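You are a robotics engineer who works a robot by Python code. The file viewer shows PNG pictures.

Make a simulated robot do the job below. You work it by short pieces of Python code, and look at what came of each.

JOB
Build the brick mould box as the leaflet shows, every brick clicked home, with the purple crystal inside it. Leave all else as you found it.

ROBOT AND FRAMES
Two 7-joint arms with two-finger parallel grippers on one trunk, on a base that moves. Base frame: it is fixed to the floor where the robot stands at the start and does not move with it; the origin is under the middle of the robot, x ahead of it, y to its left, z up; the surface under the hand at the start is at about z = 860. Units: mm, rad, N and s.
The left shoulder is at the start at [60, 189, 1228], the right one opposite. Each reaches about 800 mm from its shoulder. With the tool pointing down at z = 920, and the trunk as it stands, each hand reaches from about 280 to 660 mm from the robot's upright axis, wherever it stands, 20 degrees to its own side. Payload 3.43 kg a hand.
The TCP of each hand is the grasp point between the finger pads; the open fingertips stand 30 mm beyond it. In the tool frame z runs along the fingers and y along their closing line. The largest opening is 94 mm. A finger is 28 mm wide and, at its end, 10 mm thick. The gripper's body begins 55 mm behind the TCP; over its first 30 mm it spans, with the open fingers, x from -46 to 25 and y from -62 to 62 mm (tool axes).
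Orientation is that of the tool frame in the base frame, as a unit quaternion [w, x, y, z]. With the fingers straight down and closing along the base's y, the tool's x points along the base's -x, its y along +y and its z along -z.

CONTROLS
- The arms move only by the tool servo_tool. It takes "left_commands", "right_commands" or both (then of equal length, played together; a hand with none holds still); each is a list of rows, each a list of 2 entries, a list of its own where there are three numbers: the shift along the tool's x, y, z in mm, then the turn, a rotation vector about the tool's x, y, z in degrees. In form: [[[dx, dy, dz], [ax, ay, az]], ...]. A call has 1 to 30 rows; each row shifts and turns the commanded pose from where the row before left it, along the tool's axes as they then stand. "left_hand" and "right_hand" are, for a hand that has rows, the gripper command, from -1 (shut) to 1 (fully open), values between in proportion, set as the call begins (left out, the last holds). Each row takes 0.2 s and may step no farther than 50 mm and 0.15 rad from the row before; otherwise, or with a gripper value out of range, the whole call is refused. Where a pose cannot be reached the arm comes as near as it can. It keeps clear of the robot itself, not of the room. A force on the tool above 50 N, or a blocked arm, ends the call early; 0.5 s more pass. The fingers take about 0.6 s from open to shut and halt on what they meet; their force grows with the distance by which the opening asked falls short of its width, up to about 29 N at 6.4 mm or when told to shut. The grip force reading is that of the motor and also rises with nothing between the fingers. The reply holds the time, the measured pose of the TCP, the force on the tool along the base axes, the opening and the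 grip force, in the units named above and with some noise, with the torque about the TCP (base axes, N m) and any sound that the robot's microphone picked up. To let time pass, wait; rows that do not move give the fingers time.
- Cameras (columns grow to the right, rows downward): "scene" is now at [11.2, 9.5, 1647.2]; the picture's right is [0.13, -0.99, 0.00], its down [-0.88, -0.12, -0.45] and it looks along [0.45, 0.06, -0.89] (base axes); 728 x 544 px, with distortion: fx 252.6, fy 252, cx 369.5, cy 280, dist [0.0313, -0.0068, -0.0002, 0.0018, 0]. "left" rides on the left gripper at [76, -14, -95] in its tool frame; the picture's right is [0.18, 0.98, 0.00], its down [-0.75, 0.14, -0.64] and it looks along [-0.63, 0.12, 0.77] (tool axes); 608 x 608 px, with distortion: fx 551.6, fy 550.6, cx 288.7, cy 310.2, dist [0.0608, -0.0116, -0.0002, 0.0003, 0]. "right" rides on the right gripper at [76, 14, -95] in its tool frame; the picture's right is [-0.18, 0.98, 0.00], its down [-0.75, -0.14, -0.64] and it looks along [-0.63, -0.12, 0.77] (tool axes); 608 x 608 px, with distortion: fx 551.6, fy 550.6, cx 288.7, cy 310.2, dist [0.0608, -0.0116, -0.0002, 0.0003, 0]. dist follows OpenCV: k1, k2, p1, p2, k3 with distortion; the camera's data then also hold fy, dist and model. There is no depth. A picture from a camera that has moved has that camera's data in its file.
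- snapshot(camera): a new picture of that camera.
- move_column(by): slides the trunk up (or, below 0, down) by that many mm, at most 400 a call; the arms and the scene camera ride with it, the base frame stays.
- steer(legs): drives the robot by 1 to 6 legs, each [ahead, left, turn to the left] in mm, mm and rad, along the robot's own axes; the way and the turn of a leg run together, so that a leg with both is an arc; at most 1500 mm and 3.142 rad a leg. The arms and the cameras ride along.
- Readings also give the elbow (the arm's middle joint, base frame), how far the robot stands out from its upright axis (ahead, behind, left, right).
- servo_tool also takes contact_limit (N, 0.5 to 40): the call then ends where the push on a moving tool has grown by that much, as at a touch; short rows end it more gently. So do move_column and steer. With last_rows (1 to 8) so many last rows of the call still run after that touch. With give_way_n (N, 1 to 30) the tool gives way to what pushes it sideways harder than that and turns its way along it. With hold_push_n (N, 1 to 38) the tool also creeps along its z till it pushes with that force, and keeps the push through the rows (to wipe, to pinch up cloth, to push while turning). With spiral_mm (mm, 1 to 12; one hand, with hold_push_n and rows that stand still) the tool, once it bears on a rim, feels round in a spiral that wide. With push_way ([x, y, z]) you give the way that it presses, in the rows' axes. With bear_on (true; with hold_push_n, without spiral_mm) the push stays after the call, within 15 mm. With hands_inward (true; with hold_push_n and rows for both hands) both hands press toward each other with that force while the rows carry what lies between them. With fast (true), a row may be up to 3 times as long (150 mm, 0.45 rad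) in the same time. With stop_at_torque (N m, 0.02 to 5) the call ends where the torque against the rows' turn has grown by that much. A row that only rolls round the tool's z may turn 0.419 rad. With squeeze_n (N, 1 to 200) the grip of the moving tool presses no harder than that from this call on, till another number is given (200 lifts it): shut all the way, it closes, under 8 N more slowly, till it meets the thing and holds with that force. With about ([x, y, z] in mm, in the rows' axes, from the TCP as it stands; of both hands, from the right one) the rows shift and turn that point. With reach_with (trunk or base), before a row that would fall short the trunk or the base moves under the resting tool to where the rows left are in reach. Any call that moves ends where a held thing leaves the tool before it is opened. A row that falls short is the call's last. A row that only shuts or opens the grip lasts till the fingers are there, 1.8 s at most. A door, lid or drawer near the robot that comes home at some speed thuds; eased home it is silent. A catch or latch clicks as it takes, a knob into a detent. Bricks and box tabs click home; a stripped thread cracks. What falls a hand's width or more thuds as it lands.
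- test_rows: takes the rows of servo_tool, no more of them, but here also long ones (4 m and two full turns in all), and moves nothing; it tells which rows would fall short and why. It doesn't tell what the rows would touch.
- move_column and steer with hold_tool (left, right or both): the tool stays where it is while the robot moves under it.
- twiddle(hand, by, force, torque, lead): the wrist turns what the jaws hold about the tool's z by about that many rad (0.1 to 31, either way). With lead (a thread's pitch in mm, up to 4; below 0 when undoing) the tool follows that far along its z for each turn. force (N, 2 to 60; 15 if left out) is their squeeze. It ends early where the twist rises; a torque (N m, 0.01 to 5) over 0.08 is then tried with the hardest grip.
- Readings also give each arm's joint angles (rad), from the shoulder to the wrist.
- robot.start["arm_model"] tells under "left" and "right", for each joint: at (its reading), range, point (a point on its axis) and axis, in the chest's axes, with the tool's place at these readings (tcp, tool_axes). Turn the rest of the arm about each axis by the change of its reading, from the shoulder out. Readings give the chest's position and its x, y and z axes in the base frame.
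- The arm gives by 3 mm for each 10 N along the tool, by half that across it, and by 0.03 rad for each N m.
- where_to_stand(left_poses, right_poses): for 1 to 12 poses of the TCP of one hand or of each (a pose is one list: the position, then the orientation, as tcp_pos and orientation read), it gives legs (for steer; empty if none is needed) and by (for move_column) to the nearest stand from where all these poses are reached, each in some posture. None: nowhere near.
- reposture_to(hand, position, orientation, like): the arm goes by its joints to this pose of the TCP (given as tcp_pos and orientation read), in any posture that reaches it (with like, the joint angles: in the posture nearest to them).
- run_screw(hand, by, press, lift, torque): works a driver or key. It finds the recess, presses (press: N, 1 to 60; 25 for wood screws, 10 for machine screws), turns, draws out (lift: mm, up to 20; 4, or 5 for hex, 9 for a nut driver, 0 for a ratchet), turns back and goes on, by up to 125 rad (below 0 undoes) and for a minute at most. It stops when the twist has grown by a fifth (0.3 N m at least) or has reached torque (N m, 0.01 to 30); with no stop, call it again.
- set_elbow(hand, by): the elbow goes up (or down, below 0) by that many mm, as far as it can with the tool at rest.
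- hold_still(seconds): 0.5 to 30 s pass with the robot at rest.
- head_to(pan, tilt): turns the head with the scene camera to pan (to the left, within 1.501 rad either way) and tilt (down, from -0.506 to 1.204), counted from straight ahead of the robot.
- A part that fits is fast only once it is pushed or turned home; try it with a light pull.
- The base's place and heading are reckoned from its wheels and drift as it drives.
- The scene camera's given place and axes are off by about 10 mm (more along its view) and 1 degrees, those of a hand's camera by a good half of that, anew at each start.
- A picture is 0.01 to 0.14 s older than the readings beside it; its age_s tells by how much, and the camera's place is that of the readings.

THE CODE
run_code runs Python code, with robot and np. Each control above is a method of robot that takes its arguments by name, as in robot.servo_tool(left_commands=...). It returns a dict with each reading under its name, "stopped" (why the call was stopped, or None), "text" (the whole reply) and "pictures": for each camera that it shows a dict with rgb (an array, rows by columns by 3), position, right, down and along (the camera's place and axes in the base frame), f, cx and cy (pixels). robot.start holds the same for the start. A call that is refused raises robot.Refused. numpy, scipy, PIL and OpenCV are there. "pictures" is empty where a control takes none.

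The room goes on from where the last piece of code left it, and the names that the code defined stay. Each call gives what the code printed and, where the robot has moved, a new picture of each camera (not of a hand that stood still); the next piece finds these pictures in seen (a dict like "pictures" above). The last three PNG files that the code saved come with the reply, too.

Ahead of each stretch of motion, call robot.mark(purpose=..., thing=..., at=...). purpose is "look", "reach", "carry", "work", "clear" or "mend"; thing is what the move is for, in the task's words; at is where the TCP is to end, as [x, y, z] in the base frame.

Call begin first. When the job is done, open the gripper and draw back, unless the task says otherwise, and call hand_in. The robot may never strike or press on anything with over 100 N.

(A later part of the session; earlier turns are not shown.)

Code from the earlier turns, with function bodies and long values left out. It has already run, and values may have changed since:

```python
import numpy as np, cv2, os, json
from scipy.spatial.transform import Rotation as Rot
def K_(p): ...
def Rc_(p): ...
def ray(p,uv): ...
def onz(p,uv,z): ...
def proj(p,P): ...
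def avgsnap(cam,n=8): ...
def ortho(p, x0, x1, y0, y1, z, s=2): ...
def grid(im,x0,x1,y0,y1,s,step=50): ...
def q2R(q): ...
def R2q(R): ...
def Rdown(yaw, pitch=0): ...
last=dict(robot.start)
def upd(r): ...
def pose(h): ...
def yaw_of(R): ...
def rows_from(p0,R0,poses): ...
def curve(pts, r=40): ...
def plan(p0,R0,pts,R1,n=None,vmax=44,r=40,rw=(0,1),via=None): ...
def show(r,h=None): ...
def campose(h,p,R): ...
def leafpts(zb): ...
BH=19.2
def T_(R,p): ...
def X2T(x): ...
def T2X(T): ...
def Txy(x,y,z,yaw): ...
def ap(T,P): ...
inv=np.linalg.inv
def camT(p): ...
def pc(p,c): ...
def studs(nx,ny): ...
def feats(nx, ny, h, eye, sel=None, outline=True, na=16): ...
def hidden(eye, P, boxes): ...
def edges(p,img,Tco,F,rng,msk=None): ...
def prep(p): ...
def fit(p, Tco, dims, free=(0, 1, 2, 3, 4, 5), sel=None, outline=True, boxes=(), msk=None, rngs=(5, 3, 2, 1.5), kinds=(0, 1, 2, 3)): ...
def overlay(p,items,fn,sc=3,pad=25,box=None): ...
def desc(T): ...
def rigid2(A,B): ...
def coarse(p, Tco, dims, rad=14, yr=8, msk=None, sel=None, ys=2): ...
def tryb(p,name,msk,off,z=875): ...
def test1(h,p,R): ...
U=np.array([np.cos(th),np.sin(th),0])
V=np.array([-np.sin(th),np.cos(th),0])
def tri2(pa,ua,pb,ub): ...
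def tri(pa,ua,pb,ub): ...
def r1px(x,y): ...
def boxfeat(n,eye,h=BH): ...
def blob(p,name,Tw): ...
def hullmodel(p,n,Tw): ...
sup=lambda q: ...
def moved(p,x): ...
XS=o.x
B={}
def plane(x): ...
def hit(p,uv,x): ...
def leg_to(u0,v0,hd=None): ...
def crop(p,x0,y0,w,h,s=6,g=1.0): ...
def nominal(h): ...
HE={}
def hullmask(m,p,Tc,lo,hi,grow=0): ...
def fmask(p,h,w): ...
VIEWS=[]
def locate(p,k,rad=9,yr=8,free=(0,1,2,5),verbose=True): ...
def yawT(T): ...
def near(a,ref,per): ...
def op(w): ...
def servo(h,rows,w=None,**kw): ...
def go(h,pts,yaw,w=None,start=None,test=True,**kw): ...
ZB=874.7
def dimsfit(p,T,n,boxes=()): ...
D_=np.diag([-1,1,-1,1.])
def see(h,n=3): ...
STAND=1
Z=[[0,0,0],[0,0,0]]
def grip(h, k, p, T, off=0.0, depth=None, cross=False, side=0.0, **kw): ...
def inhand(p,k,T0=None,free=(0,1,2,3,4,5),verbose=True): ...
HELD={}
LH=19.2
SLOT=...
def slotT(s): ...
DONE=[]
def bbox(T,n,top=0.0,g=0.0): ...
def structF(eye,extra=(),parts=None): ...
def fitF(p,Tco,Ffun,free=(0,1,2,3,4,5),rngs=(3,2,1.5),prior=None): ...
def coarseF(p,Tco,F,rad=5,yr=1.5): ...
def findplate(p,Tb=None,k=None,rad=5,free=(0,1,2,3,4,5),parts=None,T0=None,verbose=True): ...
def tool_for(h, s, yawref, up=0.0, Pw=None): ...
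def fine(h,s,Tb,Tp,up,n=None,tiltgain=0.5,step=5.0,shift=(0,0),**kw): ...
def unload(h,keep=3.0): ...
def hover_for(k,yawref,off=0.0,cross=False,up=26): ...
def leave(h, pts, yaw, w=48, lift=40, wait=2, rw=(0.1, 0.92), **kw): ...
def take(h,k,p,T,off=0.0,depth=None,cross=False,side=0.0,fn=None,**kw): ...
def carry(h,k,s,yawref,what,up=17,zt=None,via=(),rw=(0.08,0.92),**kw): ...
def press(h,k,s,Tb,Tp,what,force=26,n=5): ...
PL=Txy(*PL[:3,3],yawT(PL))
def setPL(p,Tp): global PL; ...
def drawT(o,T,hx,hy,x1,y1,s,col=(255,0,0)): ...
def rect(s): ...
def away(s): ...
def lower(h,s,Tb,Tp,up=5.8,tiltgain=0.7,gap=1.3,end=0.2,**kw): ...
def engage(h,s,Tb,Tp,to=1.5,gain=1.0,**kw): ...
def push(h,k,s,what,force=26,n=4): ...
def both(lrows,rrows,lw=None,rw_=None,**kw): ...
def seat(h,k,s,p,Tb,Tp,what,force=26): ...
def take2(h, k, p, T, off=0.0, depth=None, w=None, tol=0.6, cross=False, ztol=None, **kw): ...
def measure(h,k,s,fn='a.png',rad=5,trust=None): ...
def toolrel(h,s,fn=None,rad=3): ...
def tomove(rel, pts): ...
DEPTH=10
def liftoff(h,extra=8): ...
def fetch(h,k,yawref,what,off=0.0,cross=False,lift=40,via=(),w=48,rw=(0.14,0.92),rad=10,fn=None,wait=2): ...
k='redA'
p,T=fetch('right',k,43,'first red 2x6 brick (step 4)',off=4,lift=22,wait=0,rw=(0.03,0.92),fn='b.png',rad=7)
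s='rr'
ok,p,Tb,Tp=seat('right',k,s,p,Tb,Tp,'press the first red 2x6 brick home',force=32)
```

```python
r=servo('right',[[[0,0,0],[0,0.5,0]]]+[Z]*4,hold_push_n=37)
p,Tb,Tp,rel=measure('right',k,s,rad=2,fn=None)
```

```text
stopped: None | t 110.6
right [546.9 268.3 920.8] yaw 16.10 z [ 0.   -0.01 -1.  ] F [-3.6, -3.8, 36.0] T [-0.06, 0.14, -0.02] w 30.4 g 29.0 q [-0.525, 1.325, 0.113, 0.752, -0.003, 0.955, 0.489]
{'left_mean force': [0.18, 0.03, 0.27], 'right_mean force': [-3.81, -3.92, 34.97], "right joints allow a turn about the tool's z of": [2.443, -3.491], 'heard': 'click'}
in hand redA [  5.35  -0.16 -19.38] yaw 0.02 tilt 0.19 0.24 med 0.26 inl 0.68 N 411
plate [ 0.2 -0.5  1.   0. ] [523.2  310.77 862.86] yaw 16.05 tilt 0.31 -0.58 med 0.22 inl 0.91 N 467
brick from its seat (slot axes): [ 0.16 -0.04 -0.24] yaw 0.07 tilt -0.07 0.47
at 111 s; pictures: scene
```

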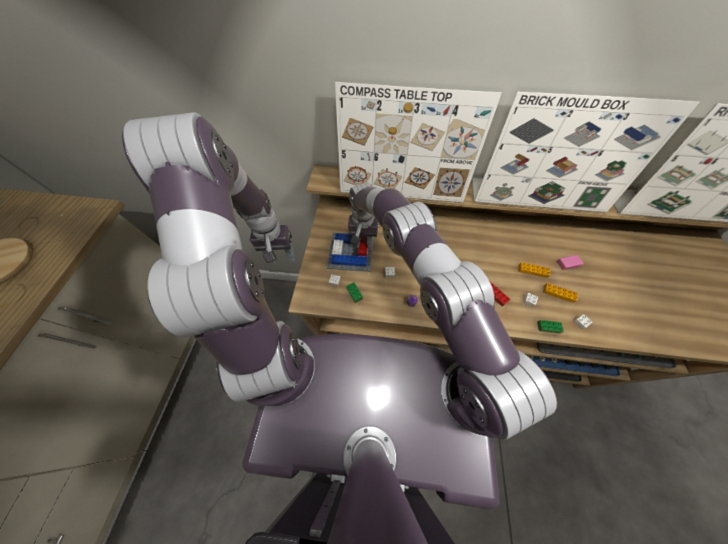

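```python
DONE.append('rr'); setPL(p,Tp)
Sx=moved(seen['scene'],XS); c_=onz(Sx,[[122,203],[0,368]],900); print('side counter',c_@U,c_@V)
robot.mark(purpose='clear',thing='first red 2x6 brick',at=list(pose('right')[0]+[0,0,40])); unload('right')
k='yelB'; B[k][:2,3]=[675,-331]
lean=Rot.from_rotvec(np.radians(1.6)*np.array([np.sin(np.radians(-22)),-np.cos(np.radians(-22)),0])); print((lean*Rdown(-86)).apply([0,0,1]))
q,yw=hover_for(k,-86); q=q+[-2,1,0]; p0,R0=pose('right')
rows=[Z]*2+plan(p0,R0,[p0+[-2,-2,42],[610,60,962],[660,-150,958],q+[-3,3,20],q],lean*Rdown(yw),rw=(0.1,0.9),r=25)
t=robot.test_rows(right_commands=rows)['text']; print(len(rows),t)
if 'every row' in t:
    robot.mark(purpose='reach',thing='first yellow 2x6 brick (step 4)',at=list(q-[0,0,36]))
    servo('right',rows,w=48)
    p=see('right'); T,i=locate(p,k,rad=7); overlay(p,[(T,i)],'b.png',3,pad=60)
```

```text
side counter [669.14  56.4 ] [1082.86 1074.58]
stopped: None | t 111.3
right [549.1 270.3 920.6] yaw 16.10 z [ 0.   -0.01 -1.  ] F [2.4, 1.6, 6.7] T [0.2, -0.2, -0.02] w 30.4 g 29.2 q [-0.525, 1.302, 0.126, 0.773, -0.005, 0.941, 0.492]
{"right joints allow a turn about the tool's z of": [2.443, -3.491]}
[ 0.03 -0.01 -1.  ]
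20 every row is in reach
stopped: None | t 117.2
right [ 667.  -332.2  927.9] yaw -86.36 z [ 0.02 -0.01 -1.  ] F [1.0, -0.3, 0.5] T [0.02, 0.03, 0.01] w 48.6 g 0.0 q [0.637, 1.279, 0.143, 0.764, -0.003, 0.93, 1.114]
{"right joints allow a turn about the tool's z of": [1.745, -4.014]}
yelB [ 0.15  0.   -0.5   2.  ] [ 674.85 -330.45  875.22] yaw -84.33 tilt 0.00 0.00 med 0.23 inl 0.76 [-0.13 -0.22]
at 117 s; pictures: scene, right, left, b.png
```

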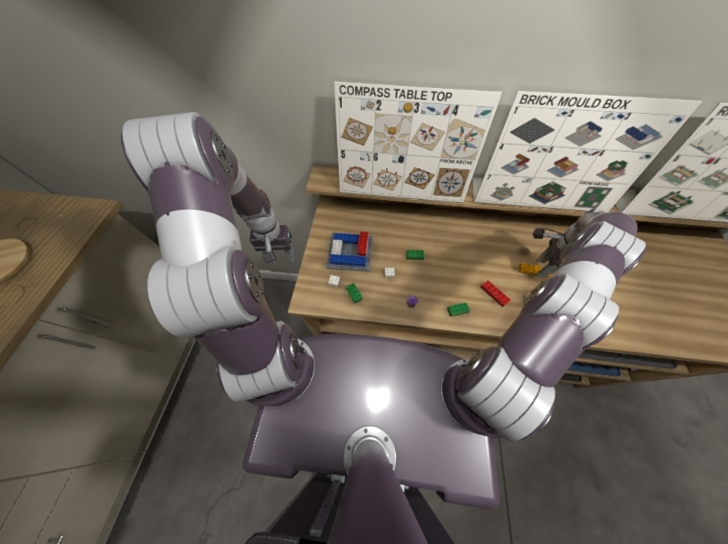

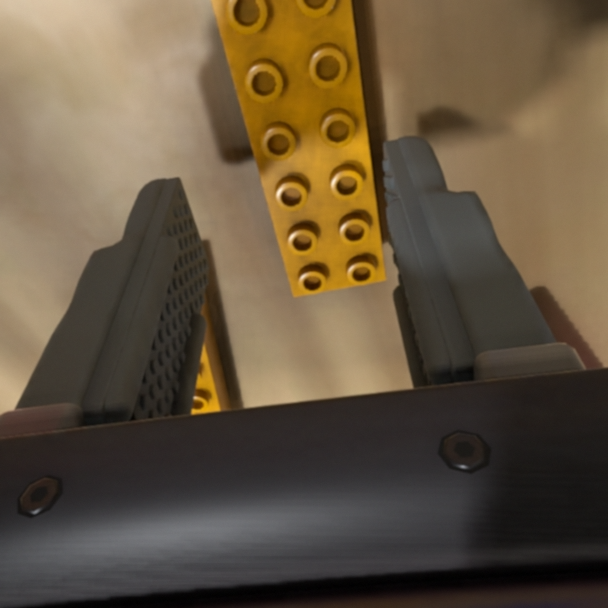

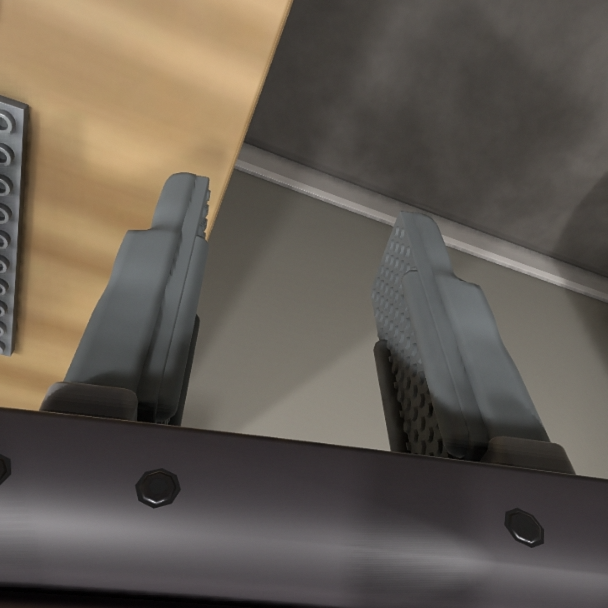

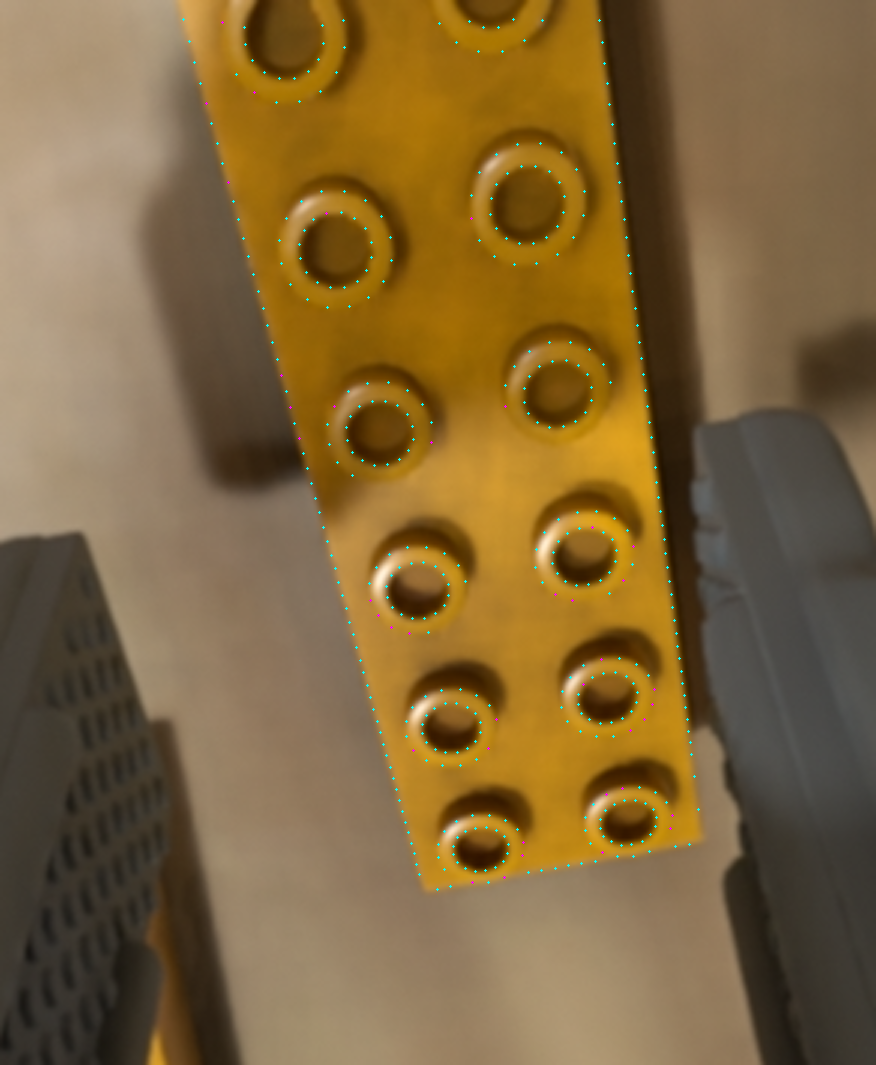

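```python
Tw=p['Tc']@T; yw=yawT(Tw); ax=Rdown(yw).apply([1,0,0]); lean=Rot.from_rotvec(np.radians(-1.8)*ax)
if (lean*Rdown(yw)).apply([0,0,1])[0]<0: lean=lean.inv()
R1_=lean*Rdown(yw); tgt=Tw[:3,3]-R1_.apply([-1.5,0,30-DEPTH])+[-1,0,0]; p0,R0=pose('right')
rows=plan(p0,R0,[tgt+[-1,0,16],tgt],R1_,vmax=16,r=10); t=robot.test_rows(right_commands=rows)['text']; print(t,tgt)
assert 'every row' in t
servo('right',rows,w=52)
servo('right',[Z],w=0)
HELD['right']=D_@Txy(1.5,0,-(30-DEPTH),0)
p=see('right'); T,i=inhand(p,k); HELD['right']=HE['right']@T
```

```text
every row is in reach [ 673.08 -329.02  895.21]
stopped: None | t 118.2
right [ 675.8 -329.2  894. ] yaw -84.48 z [ 0.02  0.01 -1.  ] F [0.5, 0.2, -0.1] T [-0.03, -0.01, -0.02] w 51.5 g 0.1 q [0.632, 1.431, 0.091, 0.641, 0.016, 0.956, 1.077]
{"right joints allow a turn about the tool's z of": [1.92, -4.014]}
stopped: None | t 119.2
right [ 675.7 -328.8  893.8] yaw -84.48 z [ 0.03  0.01 -1.  ] F [0.5, -0.4, 0.1] T [0.0, -0.03, -0.01] w 30.8 g 28.7 q [0.634, 1.424, 0.096, 0.648, 0.023, 0.948, 1.072]
{'left_mean force': [0.18, 0.03, 0.09], 'right_mean force': [-0.15, 0.12, -0.12], "right joints allow a turn about the tool's z of": [1.92, -4.014]}
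in hand yelB [  2.13   0.14 -18.72] yaw 0.19 tilt -0.07 -2.13 med 0.24 inl 0.69 N 416
at 119 s; pictures: scene, right
```

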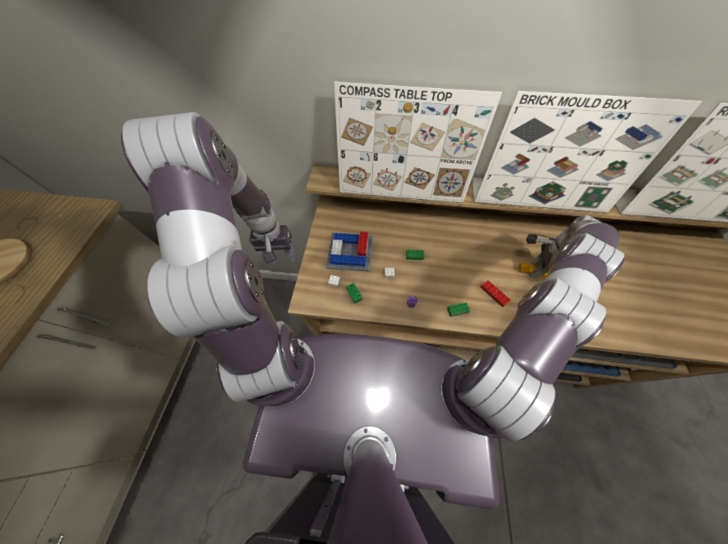

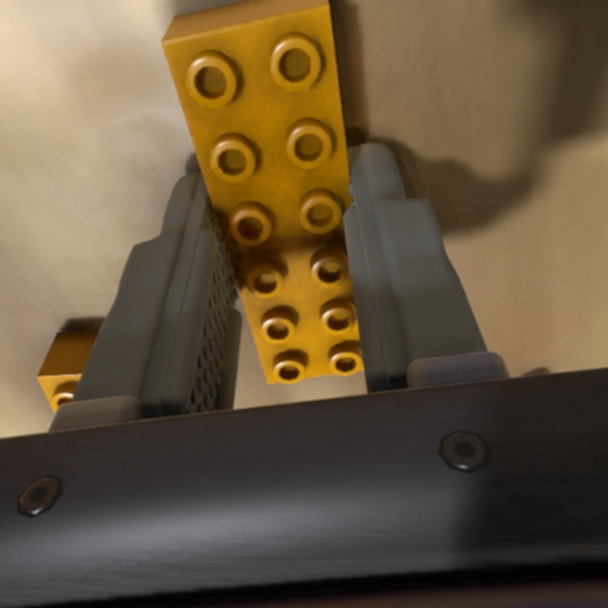

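```python
s='yb'; q,yw=tool_for('right',s,-74,27); p0,_=pose('right'); print(q,yw)
def stand():
    c=np.array(last['chest position']); a=last['chest axes'][0]; return c@U,c@V,np.degrees(np.arctan2(a[1],a[0]))
def slide(dv,du=0.0):
    global STAND
    hd=np.radians(stand()[2]); dw=(V*dv+U*du)[:2]
    r=upd(robot.steer(legs=[[float(np.cos(hd)*dw[0]+np.sin(hd)*dw[1]),float(-np.sin(hd)*dw[0]+np.cos(hd)*dw[1]),0.0]])); STAND+=1; show(r); print('stand',stand()); return r
print(stand())
robot.mark(purpose='carry',thing='first yellow 2x6 brick to the back wall (step 4)',at=list(q-[0,0,27]))
mid=q-V*170-U*22; mid[2]=975
go('right',[p0+[-8,3,50],[650,-100,975],mid],yw,rw=(0.05,0.6),r=25)
slide(170)
p=see('right'); Tb,ib=inhand(p,k); HELD['right']=HE['right']@Tb
Tp,ip=findplate(p,Tb,k,rad=7); overlay(p,[(Tb,ib),(Tp,ip)],'a.png',2.2,pad=15)
```

```text
[564.19 341.44 946.98] -74.1387828708091
(np.float64(58.79260041870214), np.float64(39.39860576221986), np.float64(13.909790531611613))
stopped: None | t 123.2
right [581.5 170.9 974.2] yaw -73.90 z [-0. -0. -1.] F [-0.9, 0.3, -0.1] T [-0.05, -0.01, 0.03] w 30.8 g 29.5 q [-0.342, 0.967, 0.286, 1.049, -0.002, 0.843, 1.878]
{"right joints allow a turn about the tool's z of": [1.047, -4.887]}
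stopped: None | t 125.1
left [ 311.4  625.3 1009.4] yaw 25.07 z [-0.01 -0.01 -1.  ] F [-0.1, 0.9, 0.2] T [-0.02, 0.02, -0.02] w 48.4 g 0.0 q [0.38, 0.347, 0.607, 1.712, 0.003, 0.476, -0.19]
right [540.9 336.4 974.6] yaw -73.74 z [-0.   -0.01 -1.  ] F [0.1, 0.3, -0.7] T [-0.01, 0.0, 0.0] w 30.8 g 28.7 q [-0.342, 0.969, 0.284, 1.045, -0.002, 0.845, 1.878]
stand (np.float64(59.7668302622129), np.float64(211.68496876350912), np.float64(14.004282787093208))
in hand yelB [  2.1    0.17 -18.59] yaw 0.11 tilt 0.05 -1.90 med 0.27 inl 0.65 N 402
plate [0.19 0.5  2.   0.75] [522.94 313.62 863.58] yaw 16.23 tilt 0.26 0.37 med 0.24 inl 0.88 N 591
at 125 s; pictures: scene, right, left, a.png
```

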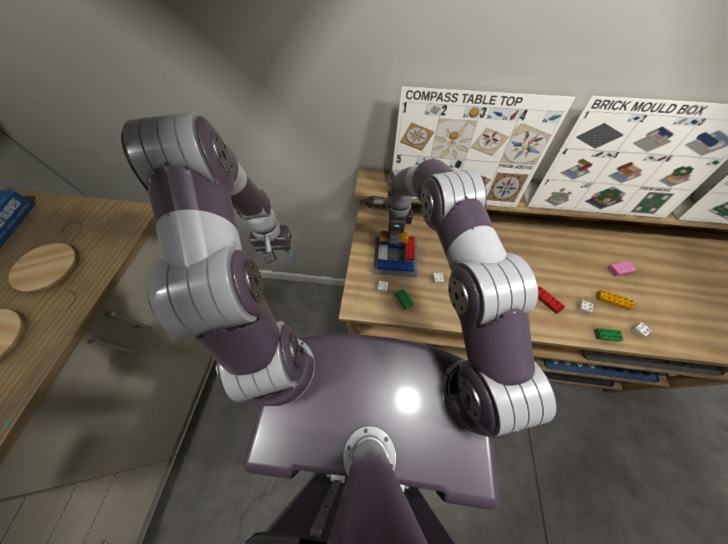

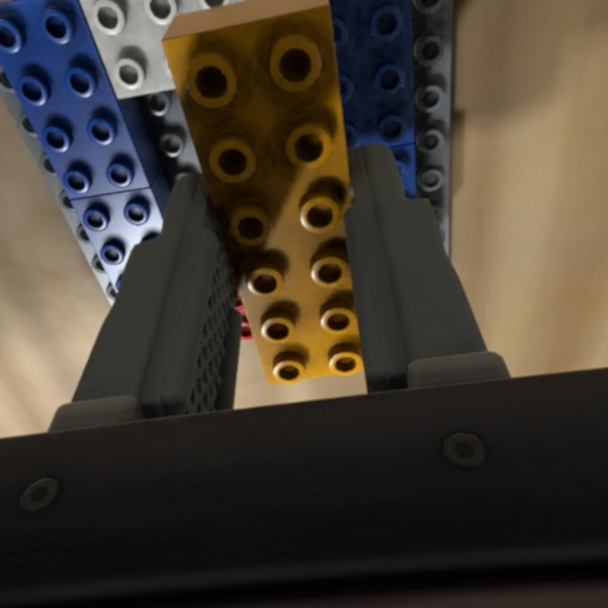

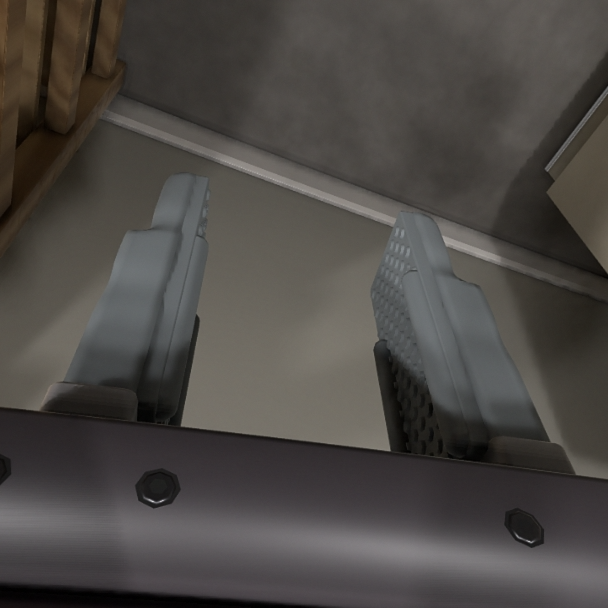

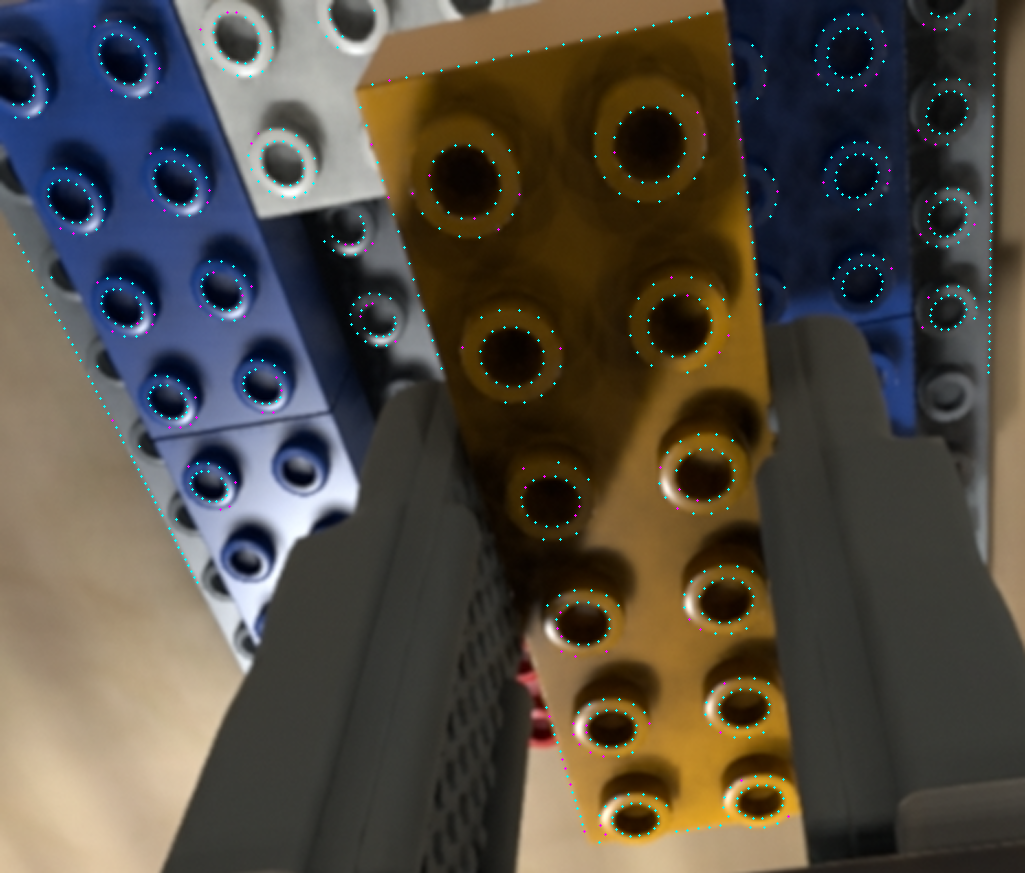

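```python
setPL(p,Tp)
def exact_for(h,s,up,Rref,aw=0.0):
    Ts=PL@slotT(s); per=90 if SLOT[s][3]==2 else 180
    c=[Ts@Txy(*(away(s)*aw),up,a)@inv(HELD[h]) for a in range(0,360,per)]
    return min(c,key=lambda M:(Rot.from_matrix(M[:3,:3])*Rref.inv()).magnitude())
def goT(h,M,via=(),**kw):
    p0,R0=pose(h); w=kw.pop('w',None); rows=plan(p0,R0,list(via)+[M[:3,3]],Rot.from_matrix(M[:3,:3]),**kw)
    t=robot.test_rows(**{h+'_commands':rows})['text']
    if 'every row is in reach' not in t: raise RuntimeError(t)
    return servo(h,rows,w)
def seat(h,k,s,p,Tb,Tp,what,force=26,n=4):
    setPL(p,Tp); lower(h,s,Tb,Tp,up=7,tiltgain=0.9)
    p,Tb,Tp,rel=measure(h,k,s,rad=3,fn=None)
    assert np.abs(rel[:2,3]).max()<2.5 and rel[2,3]<10.5,'off'
    robot.mark(purpose='work',thing=what,at=list(pose(h)[0]-[0,0,rel[2,3]]))
    engage(h,s,Tb,Tp)
    p,Tb,Tp,rel=measure(h,k,s,rad=3,fn=None)
    if np.abs(rel[:2,3]).max()>0.6:
        print('NOT ENGAGED'); return False,p,Tb,Tp
    return push(h,k,s,what,force,n)
M=exact_for('right',s,28,pose('right')[1],aw=1); print(desc(M@D_))
goT('right',M,vmax=16)
p,Tb,Tp,rel=measure('right',k,s)
assert np.abs(rel[:2,3]).max()<5 and rel[2,3]>23
ok,p,Tb,Tp=seat('right',k,s,p,Tb,Tp,'press the first yellow 2x6 brick home',force=36,n=6)
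```

```text
[562.93 345.17 948.55] yaw -73.87 tilt -0.05 1.90
stopped: None | t 126.4
right [564.1 344.5 949.4] yaw -73.90 z [ 0.03  0.01 -1.  ] F [0.4, -0.3, 0.3] T [0.02, 0.0, -0.01] w 30.8 g 28.9 q [-0.337, 1.1, 0.244, 0.923, -0.014, 0.843, 1.881]
{"right joints allow a turn about the tool's z of": [1.047, -4.887]}
in hand yelB [  2.1    0.15 -18.57] yaw 0.09 tilt 0.04 -2.01 med 0.25 inl 0.65 N 408
plate [ 0.19  0.5  -0.5   0.  ] [523.79 314.11 864.16] yaw 16.12 tilt 0.48 0.49 med 0.30 inl 0.86 N 494
brick from its seat (slot axes): [ 0.42  0.7  28.54] yaw 0.06 tilt 0.61 -0.16
stopped: None | t 128.1
right [565.6 345.1 926. ] yaw -73.99 z [ 0.03  0.01 -1.  ] F [0.2, 0.3, -0.2] T [0.03, -0.02, -0.01] w 30.8 g 29.5 q [-0.333, 1.157, 0.243, 0.887, -0.003, 0.82, 1.869]
{"right joints allow a turn about the tool's z of": [1.047, -4.887]}
in hand yelB [  2.08   0.14 -18.54] yaw 0.06 tilt 0.03 -2.07 med 0.26 inl 0.65 N 406
plate [0.19 1.5  0.5  0.  ] [524.89 314.74 863.17] yaw 16.05 tilt 0.36 0.36 med 0.29 inl 0.85 N 410
brick from its seat (slot axes): [0.2  0.09 6.09] yaw 0.03 tilt 0.07 0.04
stopped: None | t 129.4
right [565.3 342.9 922.8] yaw -73.89 z [ 0.03  0.02 -1.  ] F [0.9, 0.2, 3.4] T [-0.12, -0.04, 0.02] w 30.8 g 28.2 q [-0.333, 1.164, 0.244, 0.883, -0.002, 0.813, 1.868]
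{"right joints allow a turn about the tool's z of": [1.047, -4.887]}
in hand yelB [  2.07   0.13 -18.53] yaw 0.05 tilt 0.00 -2.16 med 0.27 inl 0.65 N 407
plate [ 0.18  1.   -1.    0.  ] [524.87 312.78 862.54] yaw 16.27 tilt 0.30 0.43 med 0.26 inl 0.87 N 396
brick from its seat (slot axes): [-0.02  0.21  3.46] yaw -0.11 tilt -0.03 -0.08
stopped: None | t 130.9
right [564.7 344.3 918.8] yaw -73.89 z [ 0.03  0.02 -1.  ] F [-5.4, -5.2, 32.5] T [-0.18, 0.25, 0.03] w 31.2 g 28.8 q [-0.33, 1.204, 0.229, 0.848, 0.007, 0.827, 1.859]
{'left_mean force': [-0.07, -0.29, -0.12], 'right_mean force': [-4.16, -3.59, 24.5], "right joints allow a turn about the tool's z of": [1.047, -4.887]}
in hand yelB [  2.01  -0.05 -17.13] yaw -0.04 tilt -0.51 -0.92 med 0.24 inl 0.63 N 394
plate [0.19 1.   0.   0.75] [524.24 314.04 863.11] yaw 16.26 tilt 0.42 0.36 med 0.28 inl 0.86 N 348
brick from its seat (slot axes): [0.15 0.45 0.39] yaw -0.21 tilt 0.15 -1.40
NOT SEATED None
at 131 s; pictures: scene, right, a.png
```

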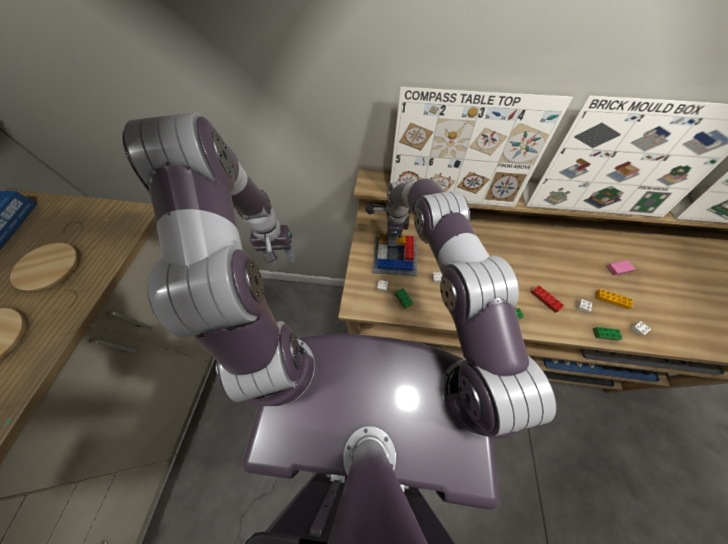

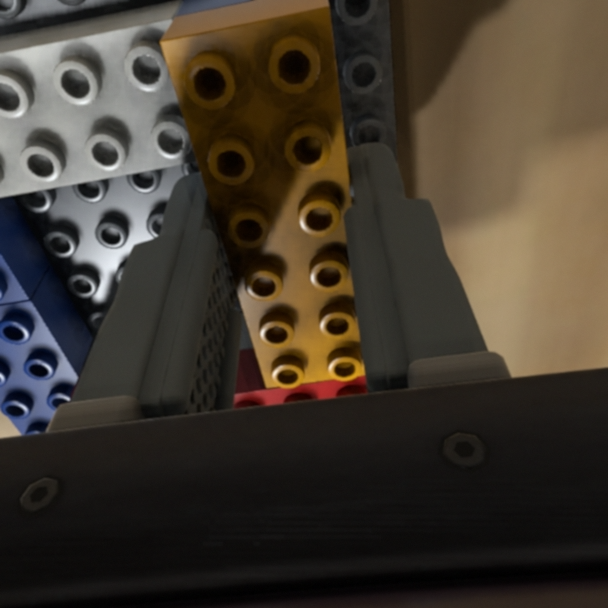

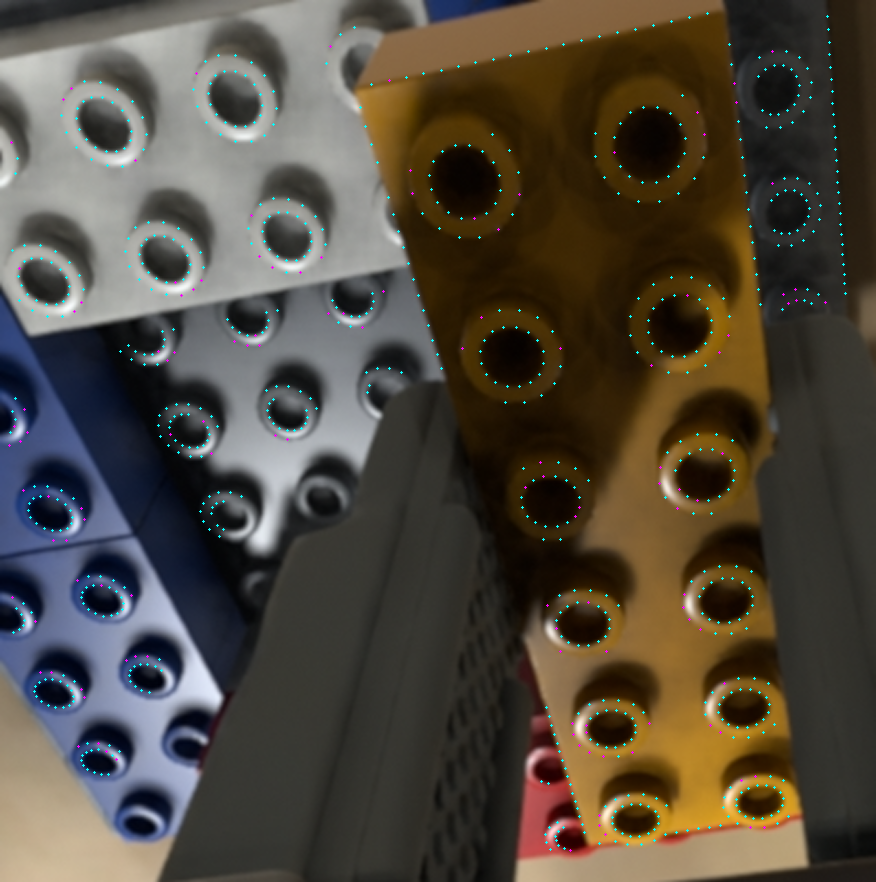

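```python
def level_push(h,k,s,Tb,Tp,force=36,n=4,gain=1.0):
    Ts=HE[h]@Tp@slotT(s); rel=inv(Ts)@HE[h]@Tb; z=rel[:3,2]; rv=np.cross(z,[0,0,1.])*gain; rv=Ts[:3,:3]@rv
    c=(HE[h]@Tb@np.array([0,0,-BH,1]))[:3]; R=Rot.from_rotvec(rv/2); sh=c-R.apply(c); print('level by',np.degrees(rv))
    r=servo(h,[[[float(sh[0]),float(sh[1]),0],[float(a) for a in np.degrees(rv/2)]]]*2+[Z]*(n-2),hold_push_n=force)
    p,Tb,Tp,rel=measure(h,k,s,rad=2,fn=None); ok='click' in str(r.get('heard')) and abs(rel[2,3])<1.0
    print('SEATED' if ok else 'NOT SEATED',r.get('heard'))
    if ok: DONE.append(s); setPL(p,Tp)
    return ok,p,Tb,Tp
HELD['right']=HE['right']@Tb
ok,p,Tb,Tp=level_push('right',k,s,Tb,Tp)
```

```text
level by [1.4  0.15 0.01]
stopped: None | t 132.1
right [566.3 343.3 915.2] yaw -73.83 z [ 0.01  0.01 -1.  ] F [-6.4, -4.7, 32.6] T [-0.17, 0.24, 0.05] w 31.0 g 29.2 q [-0.328, 1.246, 0.201, 0.808, 0.012, 0.874, 1.854]
{'left_mean force': [-0.12, 0.59, 0.06], 'right_mean force': [-5.78, -5.62, 32.55], "right joints allow a turn about the tool's z of": [1.047, -4.712], 'heard': 'click'}
in hand yelB [  2.22  -0.05 -14.09] yaw -0.08 tilt -0.29 -0.60 med 0.23 inl 0.63 N 389
plate [ 0.18  1.5  -1.5   0.  ] [525.28 312.53 862.6 ] yaw 16.29 tilt 0.28 0.40 med 0.30 inl 0.87 N 344
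brick from its seat (slot axes): [0.23 0.08 0.21] yaw -0.20 tilt 0.05 -0.35
SEATED click
at 132 s; pictures: scene, right
```

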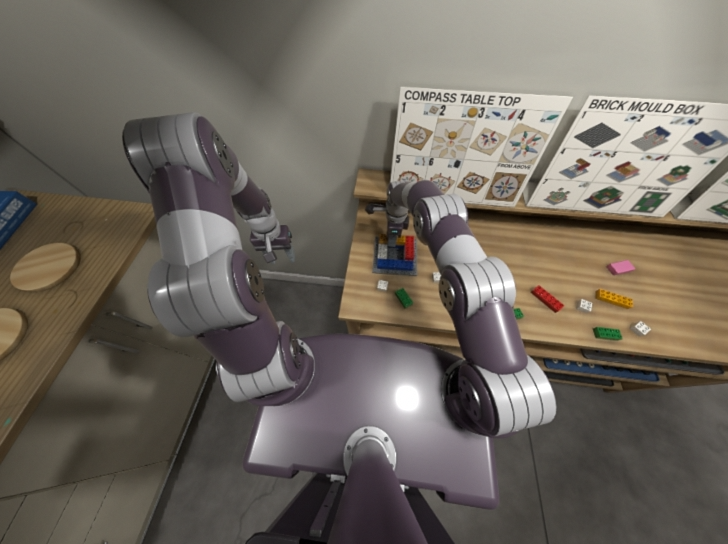

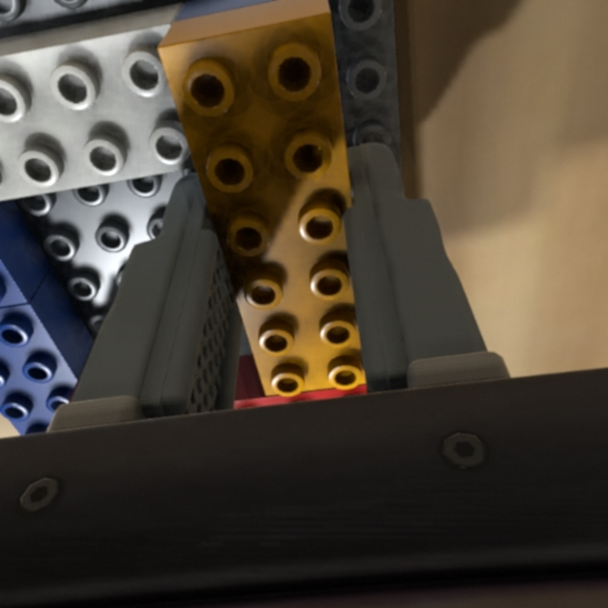

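```python
robot.mark(purpose='clear',thing='first yellow 2x6 brick',at=list(pose('right')[0]+[0,0,50])); unload('right')
k='redB'; B[k][:2,3]=[536.5,-211]
p,T=fetch('right',k,58,'second red 2x6 brick (step 5)',off=-1.5,lift=62,rw=(0.12,0.92),fn='b.png',rad=7)
take('right',k,p,T,off=-1.5)
s='rl'; p,Tb,Tp,rel=carry('right',k,s,16,'second red 2x6 brick to the left wall (step 5)',up=28,rw=(0.08,0.75),via=[[515,60,966]])
```

```text
stopped: None | t 132.8
right [568.1 346.  915.5] yaw -73.90 z [ 0.01  0.01 -1.  ] F [1.8, 0.6, 7.3] T [-0.23, -0.09, -0.01] w 30.9 g 27.8 q [-0.328, 1.225, 0.213, 0.827, 0.01, 0.862, 1.855]
{"right joints allow a turn about the tool's z of": [1.047, -4.712]}
stopped: None | t 139.4
right [ 533.  -210.6  922.6] yaw 57.49 z [-0.01  0.01 -1.  ] F [-0.1, -0.6, -0.8] T [-0.02, -0.02, 0.02] w 47.5 g 0.0 q [0.794, 0.983, 0.377, 1.08, 0.002, 0.709, -1.557]
{"right joints allow a turn about the tool's z of": [4.538, -1.396]}
redB [ 0.16 -1.    1.    0.  ] [ 537.97 -210.4   873.94] yaw -121.55 tilt 0.00 0.00 med 0.28 inl 0.74 [-0.2  -0.05]
grip at [ 538.76 -209.12  893.94] 58.45
stopped: None | t 140.5
right [ 538.8 -210.7  895.6] yaw 58.57 z [-0.  0. -1.] F [-0.4, 0.4, -0.3] T [0.03, 0.02, 0.0] w 47.5 g 0.0 q [0.787, 1.073, 0.367, 1.014, 0.003, 0.686, -1.569]
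{"right joints allow a turn about the tool's z of": [4.538, -1.396]}
stopped: None | t 141.0
right [ 539.8 -210.6  895.5] yaw 58.57 z [-0. -0. -1.] F [-0.7, 0.2, 0.6] T [0.0, 0.0, 0.01] w 30.5 g 29.0 q [0.785, 1.072, 0.37, 1.019, -0.002, 0.679, -1.562]
{'left_mean force': [-0.24, 0.17, -0.27], 'right_mean force': [-0.03, 0.15, -0.52], "right joints allow a turn about the tool's z of": [4.538, -1.396]}
in hand redB [ -1.31  -0.14 -19.77] yaw 0.02 tilt -0.11 0.15 med 0.24 inl 0.67 N 406
stopped: None | t 145.6
right [495.5 354.2 946.7] yaw 16.33 z [ 0. -0. -1.] F [0.5, -1.0, -0.7] T [0.02, -0.01, 0.02] w 30.5 g 28.9 q [-0.429, 0.897, 0.396, 1.134, -0.005, 0.71, 0.393]
{"right joints allow a turn about the tool's z of": [2.618, -3.316]}
in hand redB [ -1.31  -0.15 -19.59] yaw 0.02 tilt 0.06 -0.13 med 0.24 inl 0.69 N 411
plate [0.2 3.  2.5 0. ] [528.37 315.58 861.18] yaw 16.20 tilt 0.18 -0.34 med 0.22 inl 0.94 N 513
brick from its seat (slot axes): [-6.28 -2.37 27.74] yaw 0.14 tilt -0.20 -0.03
at 146 s; pictures: scene, right, left, b.png, a.png
```

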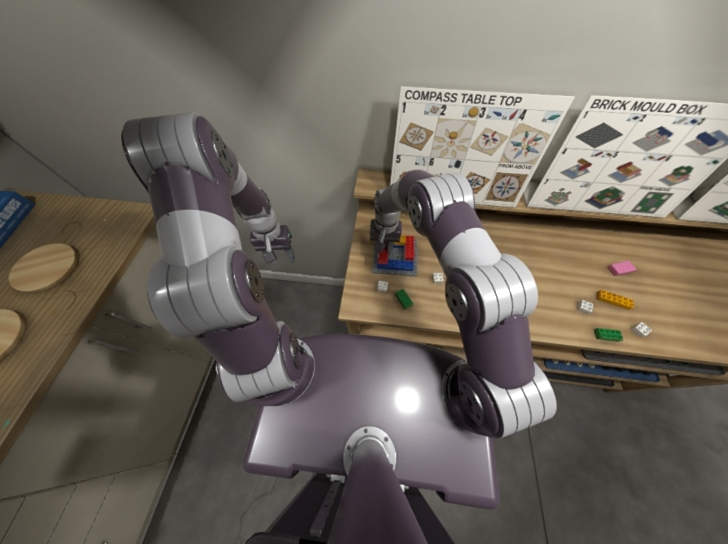

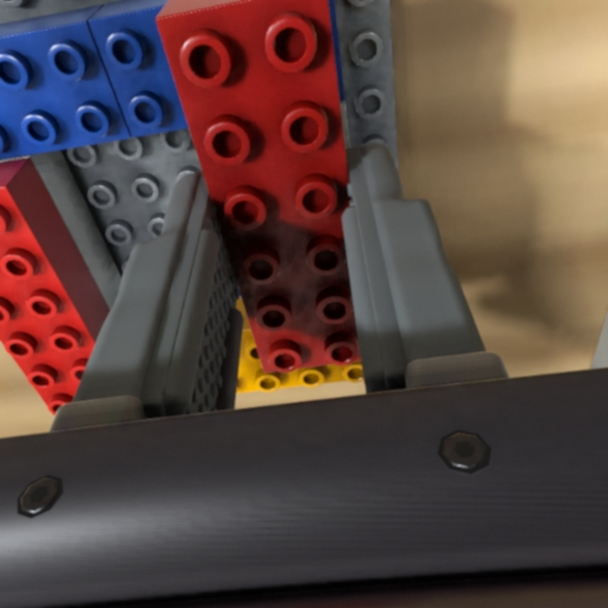

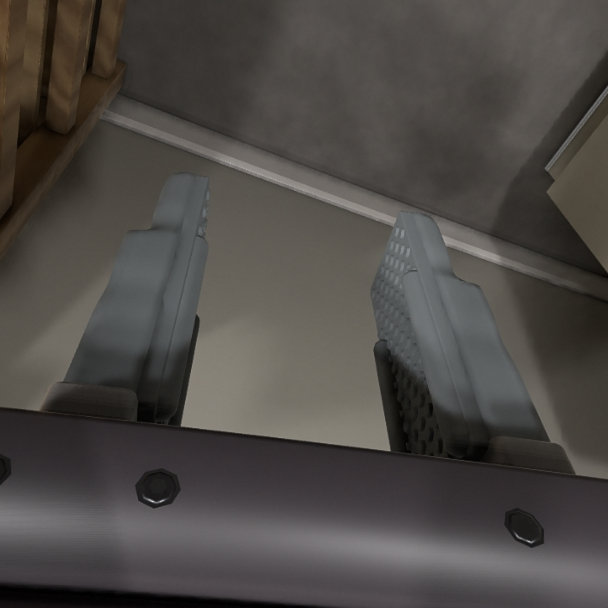

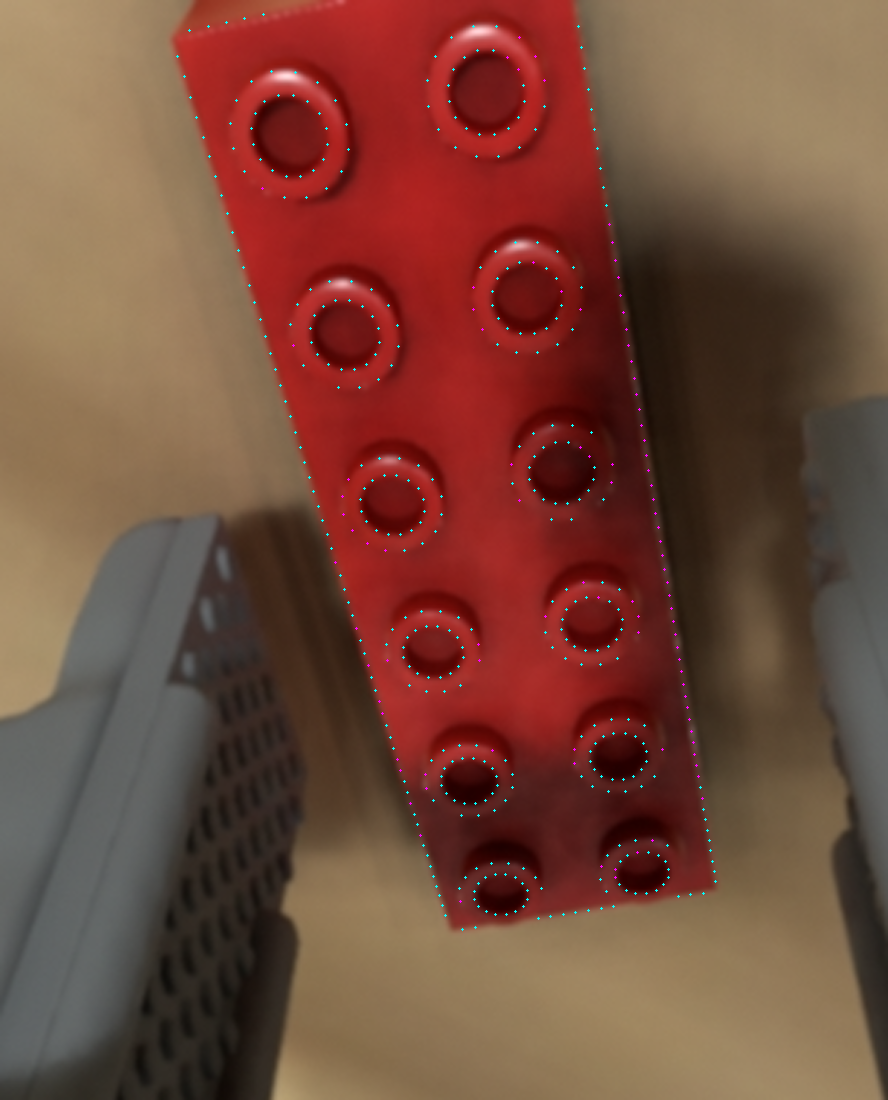

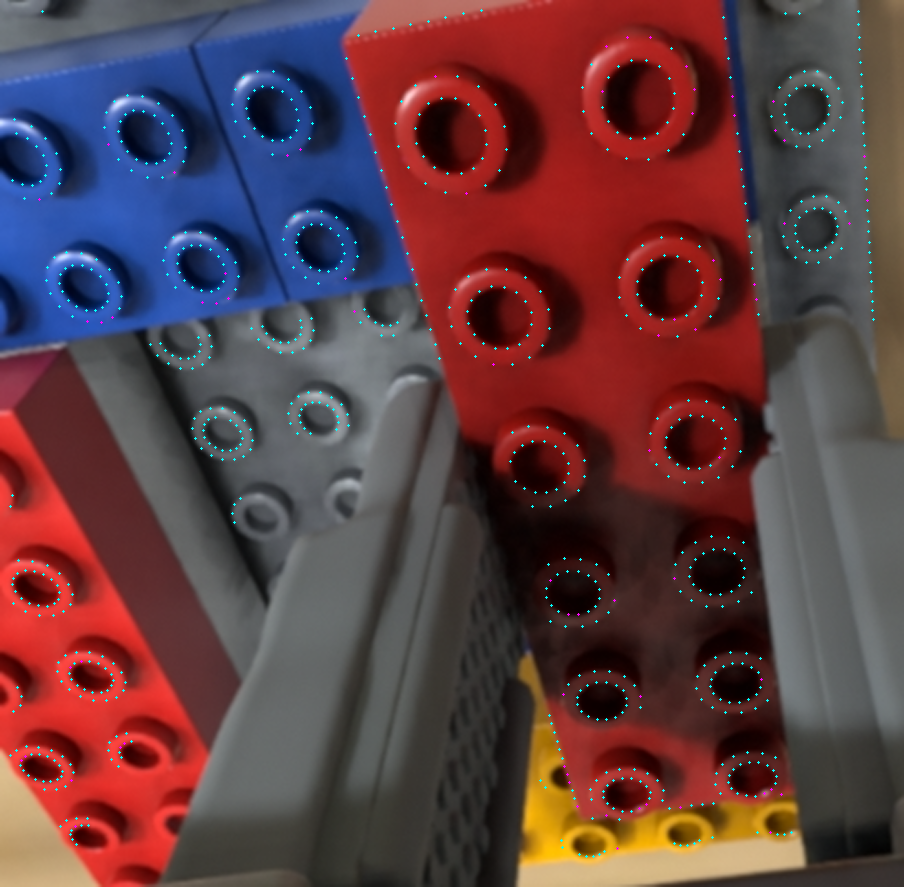

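```python
def unload(h,keep=2.5):
    f=last[h+'_wrist_force'][2]; dz=float(np.clip((f-keep)/2.15,0,16))
    if dz>0.5: servo(h,[[[0,0,-dz],[0,0,0]]])
ok,p,Tb,Tp=seat('right',k,s,p,Tb,Tp,'press the second red 2x6 brick home',force=32,n=7)
```

```text
stopped: None | t 147.1
right [499.2 359.1 925.6] yaw 16.32 z [ 0. -0. -1.] F [0.1, 0.1, -0.1] T [-0.02, 0.01, 0.01] w 30.5 g 29.2 q [-0.431, 0.981, 0.38, 1.068, -0.005, 0.709, 0.394]
{"right joints allow a turn about the tool's z of": [2.618, -3.316]}
in hand redB [ -1.35  -0.17 -19.52] yaw -0.02 tilt 0.16 -0.34 med 0.23 inl 0.72 N 416
plate [ 0.19 -1.   -0.5   0.  ] [526.8  315.13 862.41] yaw 16.19 tilt 0.28 -0.26 med 0.23 inl 0.92 N 454
brick from its seat (slot axes): [0.18 1.48 5.42] yaw 0.11 tilt -0.09 -0.31
stopped: None | t 148.0
right [500.4 356.9 924.6] yaw 16.32 z [ 0. -0. -1.] F [-1.7, 0.6, 1.4] T [-0.04, 0.07, -0.02] w 30.5 g 28.4 q [-0.429, 0.983, 0.384, 1.07, -0.005, 0.705, 0.393]
{"right joints allow a turn about the tool's z of": [2.618, -3.316]}
in hand redB [ -1.34  -0.17 -19.54] yaw -0.02 tilt 0.14 -0.35 med 0.24 inl 0.71 N 412
plate [ 0.16  0.5  -1.5   0.75] [528.   314.52 862.99] yaw 16.41 tilt 0.21 -0.23 med 0.24 inl 0.92 N 460
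brick from its seat (slot axes): [-0.01  0.03  3.8 ] yaw -0.10 tilt -0.04 -0.35
stopped: None | t 149.6
right [501.3 359.1 920.9] yaw 16.33 z [ 0. -0. -1.] F [-4.4, -4.9, 32.0] T [-0.16, 0.15, 0.0] w 30.5 g 28.8 q [-0.428, 1.011, 0.375, 1.045, -0.005, 0.709, 0.391]
{'left_mean force': [-0.01, -0.11, 0.13], 'right_mean force': [-3.07, -3.14, 24.11], "right joints allow a turn about the tool's z of": [2.618, -3.316], 'heard': 'click'}
in hand redB [ -1.36  -0.19 -19.26] yaw -0.00 tilt 0.48 -0.41 med 0.26 inl 0.67 N 404
plate [0.15 2.   0.   0.  ] [528.91 316.82 863.14] yaw 16.40 tilt 0.24 -0.19 med 0.25 inl 0.93 N 413
brick from its seat (slot axes): [-0.01 -0.01  0.19] yaw -0.08 tilt 0.03 -0.37
SEATED click
at 150 s; pictures: scene, right
```

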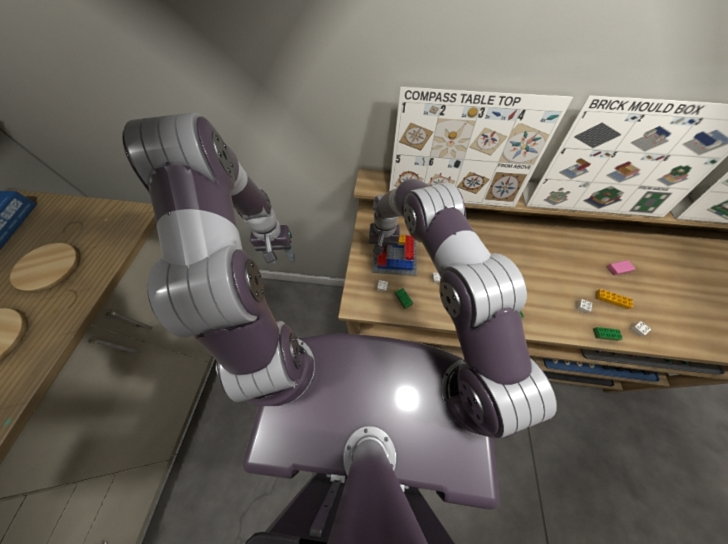

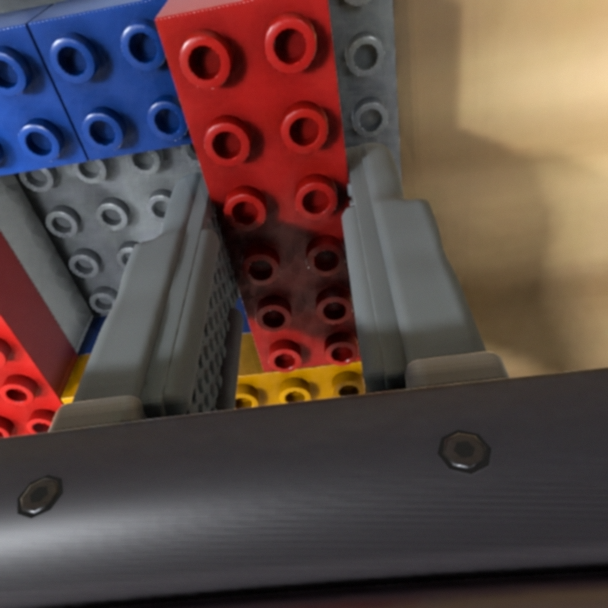

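```python
robot.mark(purpose='clear',thing='second red 2x6 brick',at=list(pose('right')[0]+[0,0,50])); unload('right')
k='yelA'; B[k]=Txy(610,-413,ZB,-92.5)
dv=-136-(stand()[1]-189); print(dv)
q,yw=hover_for(k,-93,off=5,up=42); pre=q-V*dv+[-4,3,0]
robot.mark(purpose='reach',thing='second yellow 2x6 brick (step 5)',at=list(q-[0,0,52]))
leave('right',[[600,20,975],pre],yw,lift=58,rw=(0.12,0.92),r=30)
slide(dv)
p=see('right'); T,i=locate(p,k,rad=7); overlay(p,[(T,i)],'b.png',3,pad=60)
```

```text
stopped: None | t 150.3
right [501.3 359.4 920.8] yaw 16.33 z [ 0. -0. -1.] F [0.3, 0.8, 1.3] T [0.04, -0.08, 0.04] w 30.5 g 29.3 q [-0.428, 0.991, 0.384, 1.065, -0.005, 0.696, 0.391]
{"right joints allow a turn about the tool's z of": [2.618, -3.316]}
-156.84466765923744
stopped: None | t 155.8
right [ 568.9 -255.1  946.2] yaw -92.59 z [-0. -0. -1.] F [1.0, 0.2, -0.3] T [-0.01, -0.01, 0.04] w 48.4 g 0.1 q [0.829, 1.168, 0.218, 0.815, -0.002, 0.937, 1.031]
{"right joints allow a turn about the tool's z of": [1.92, -4.014]}
stopped: None | t 157.7
left [ 349.1  467.2 1009.8] yaw 25.18 z [-0.01 -0.   -1.  ] F [-0.4, -0.6, 0.2] T [0.01, 0.03, -0.01] w 48.4 g 0.1 q [0.379, 0.349, 0.607, 1.712, 0.002, 0.476, -0.187]
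right [ 606.5 -410.6  944.6] yaw -92.43 z [-0.  0. -1.] F [0.2, -1.0, 0.2] T [0.01, 0.02, 0.03] w 48.4 g 0.1 q [0.831, 1.169, 0.218, 0.813, -0.002, 0.939, 1.03]
stand (np.float64(59.427239848939195), np.float64(47.98971935671903), np.float64(14.051529012156482))
yelA [0.18 5.5  4.   0.  ] [ 614.03 -418.33  874.24] yaw -92.33 tilt 0.00 0.00 med 0.23 inl 0.80 [-0.17 -0.21]
at 158 s; pictures: scene, right, left, b.png
```

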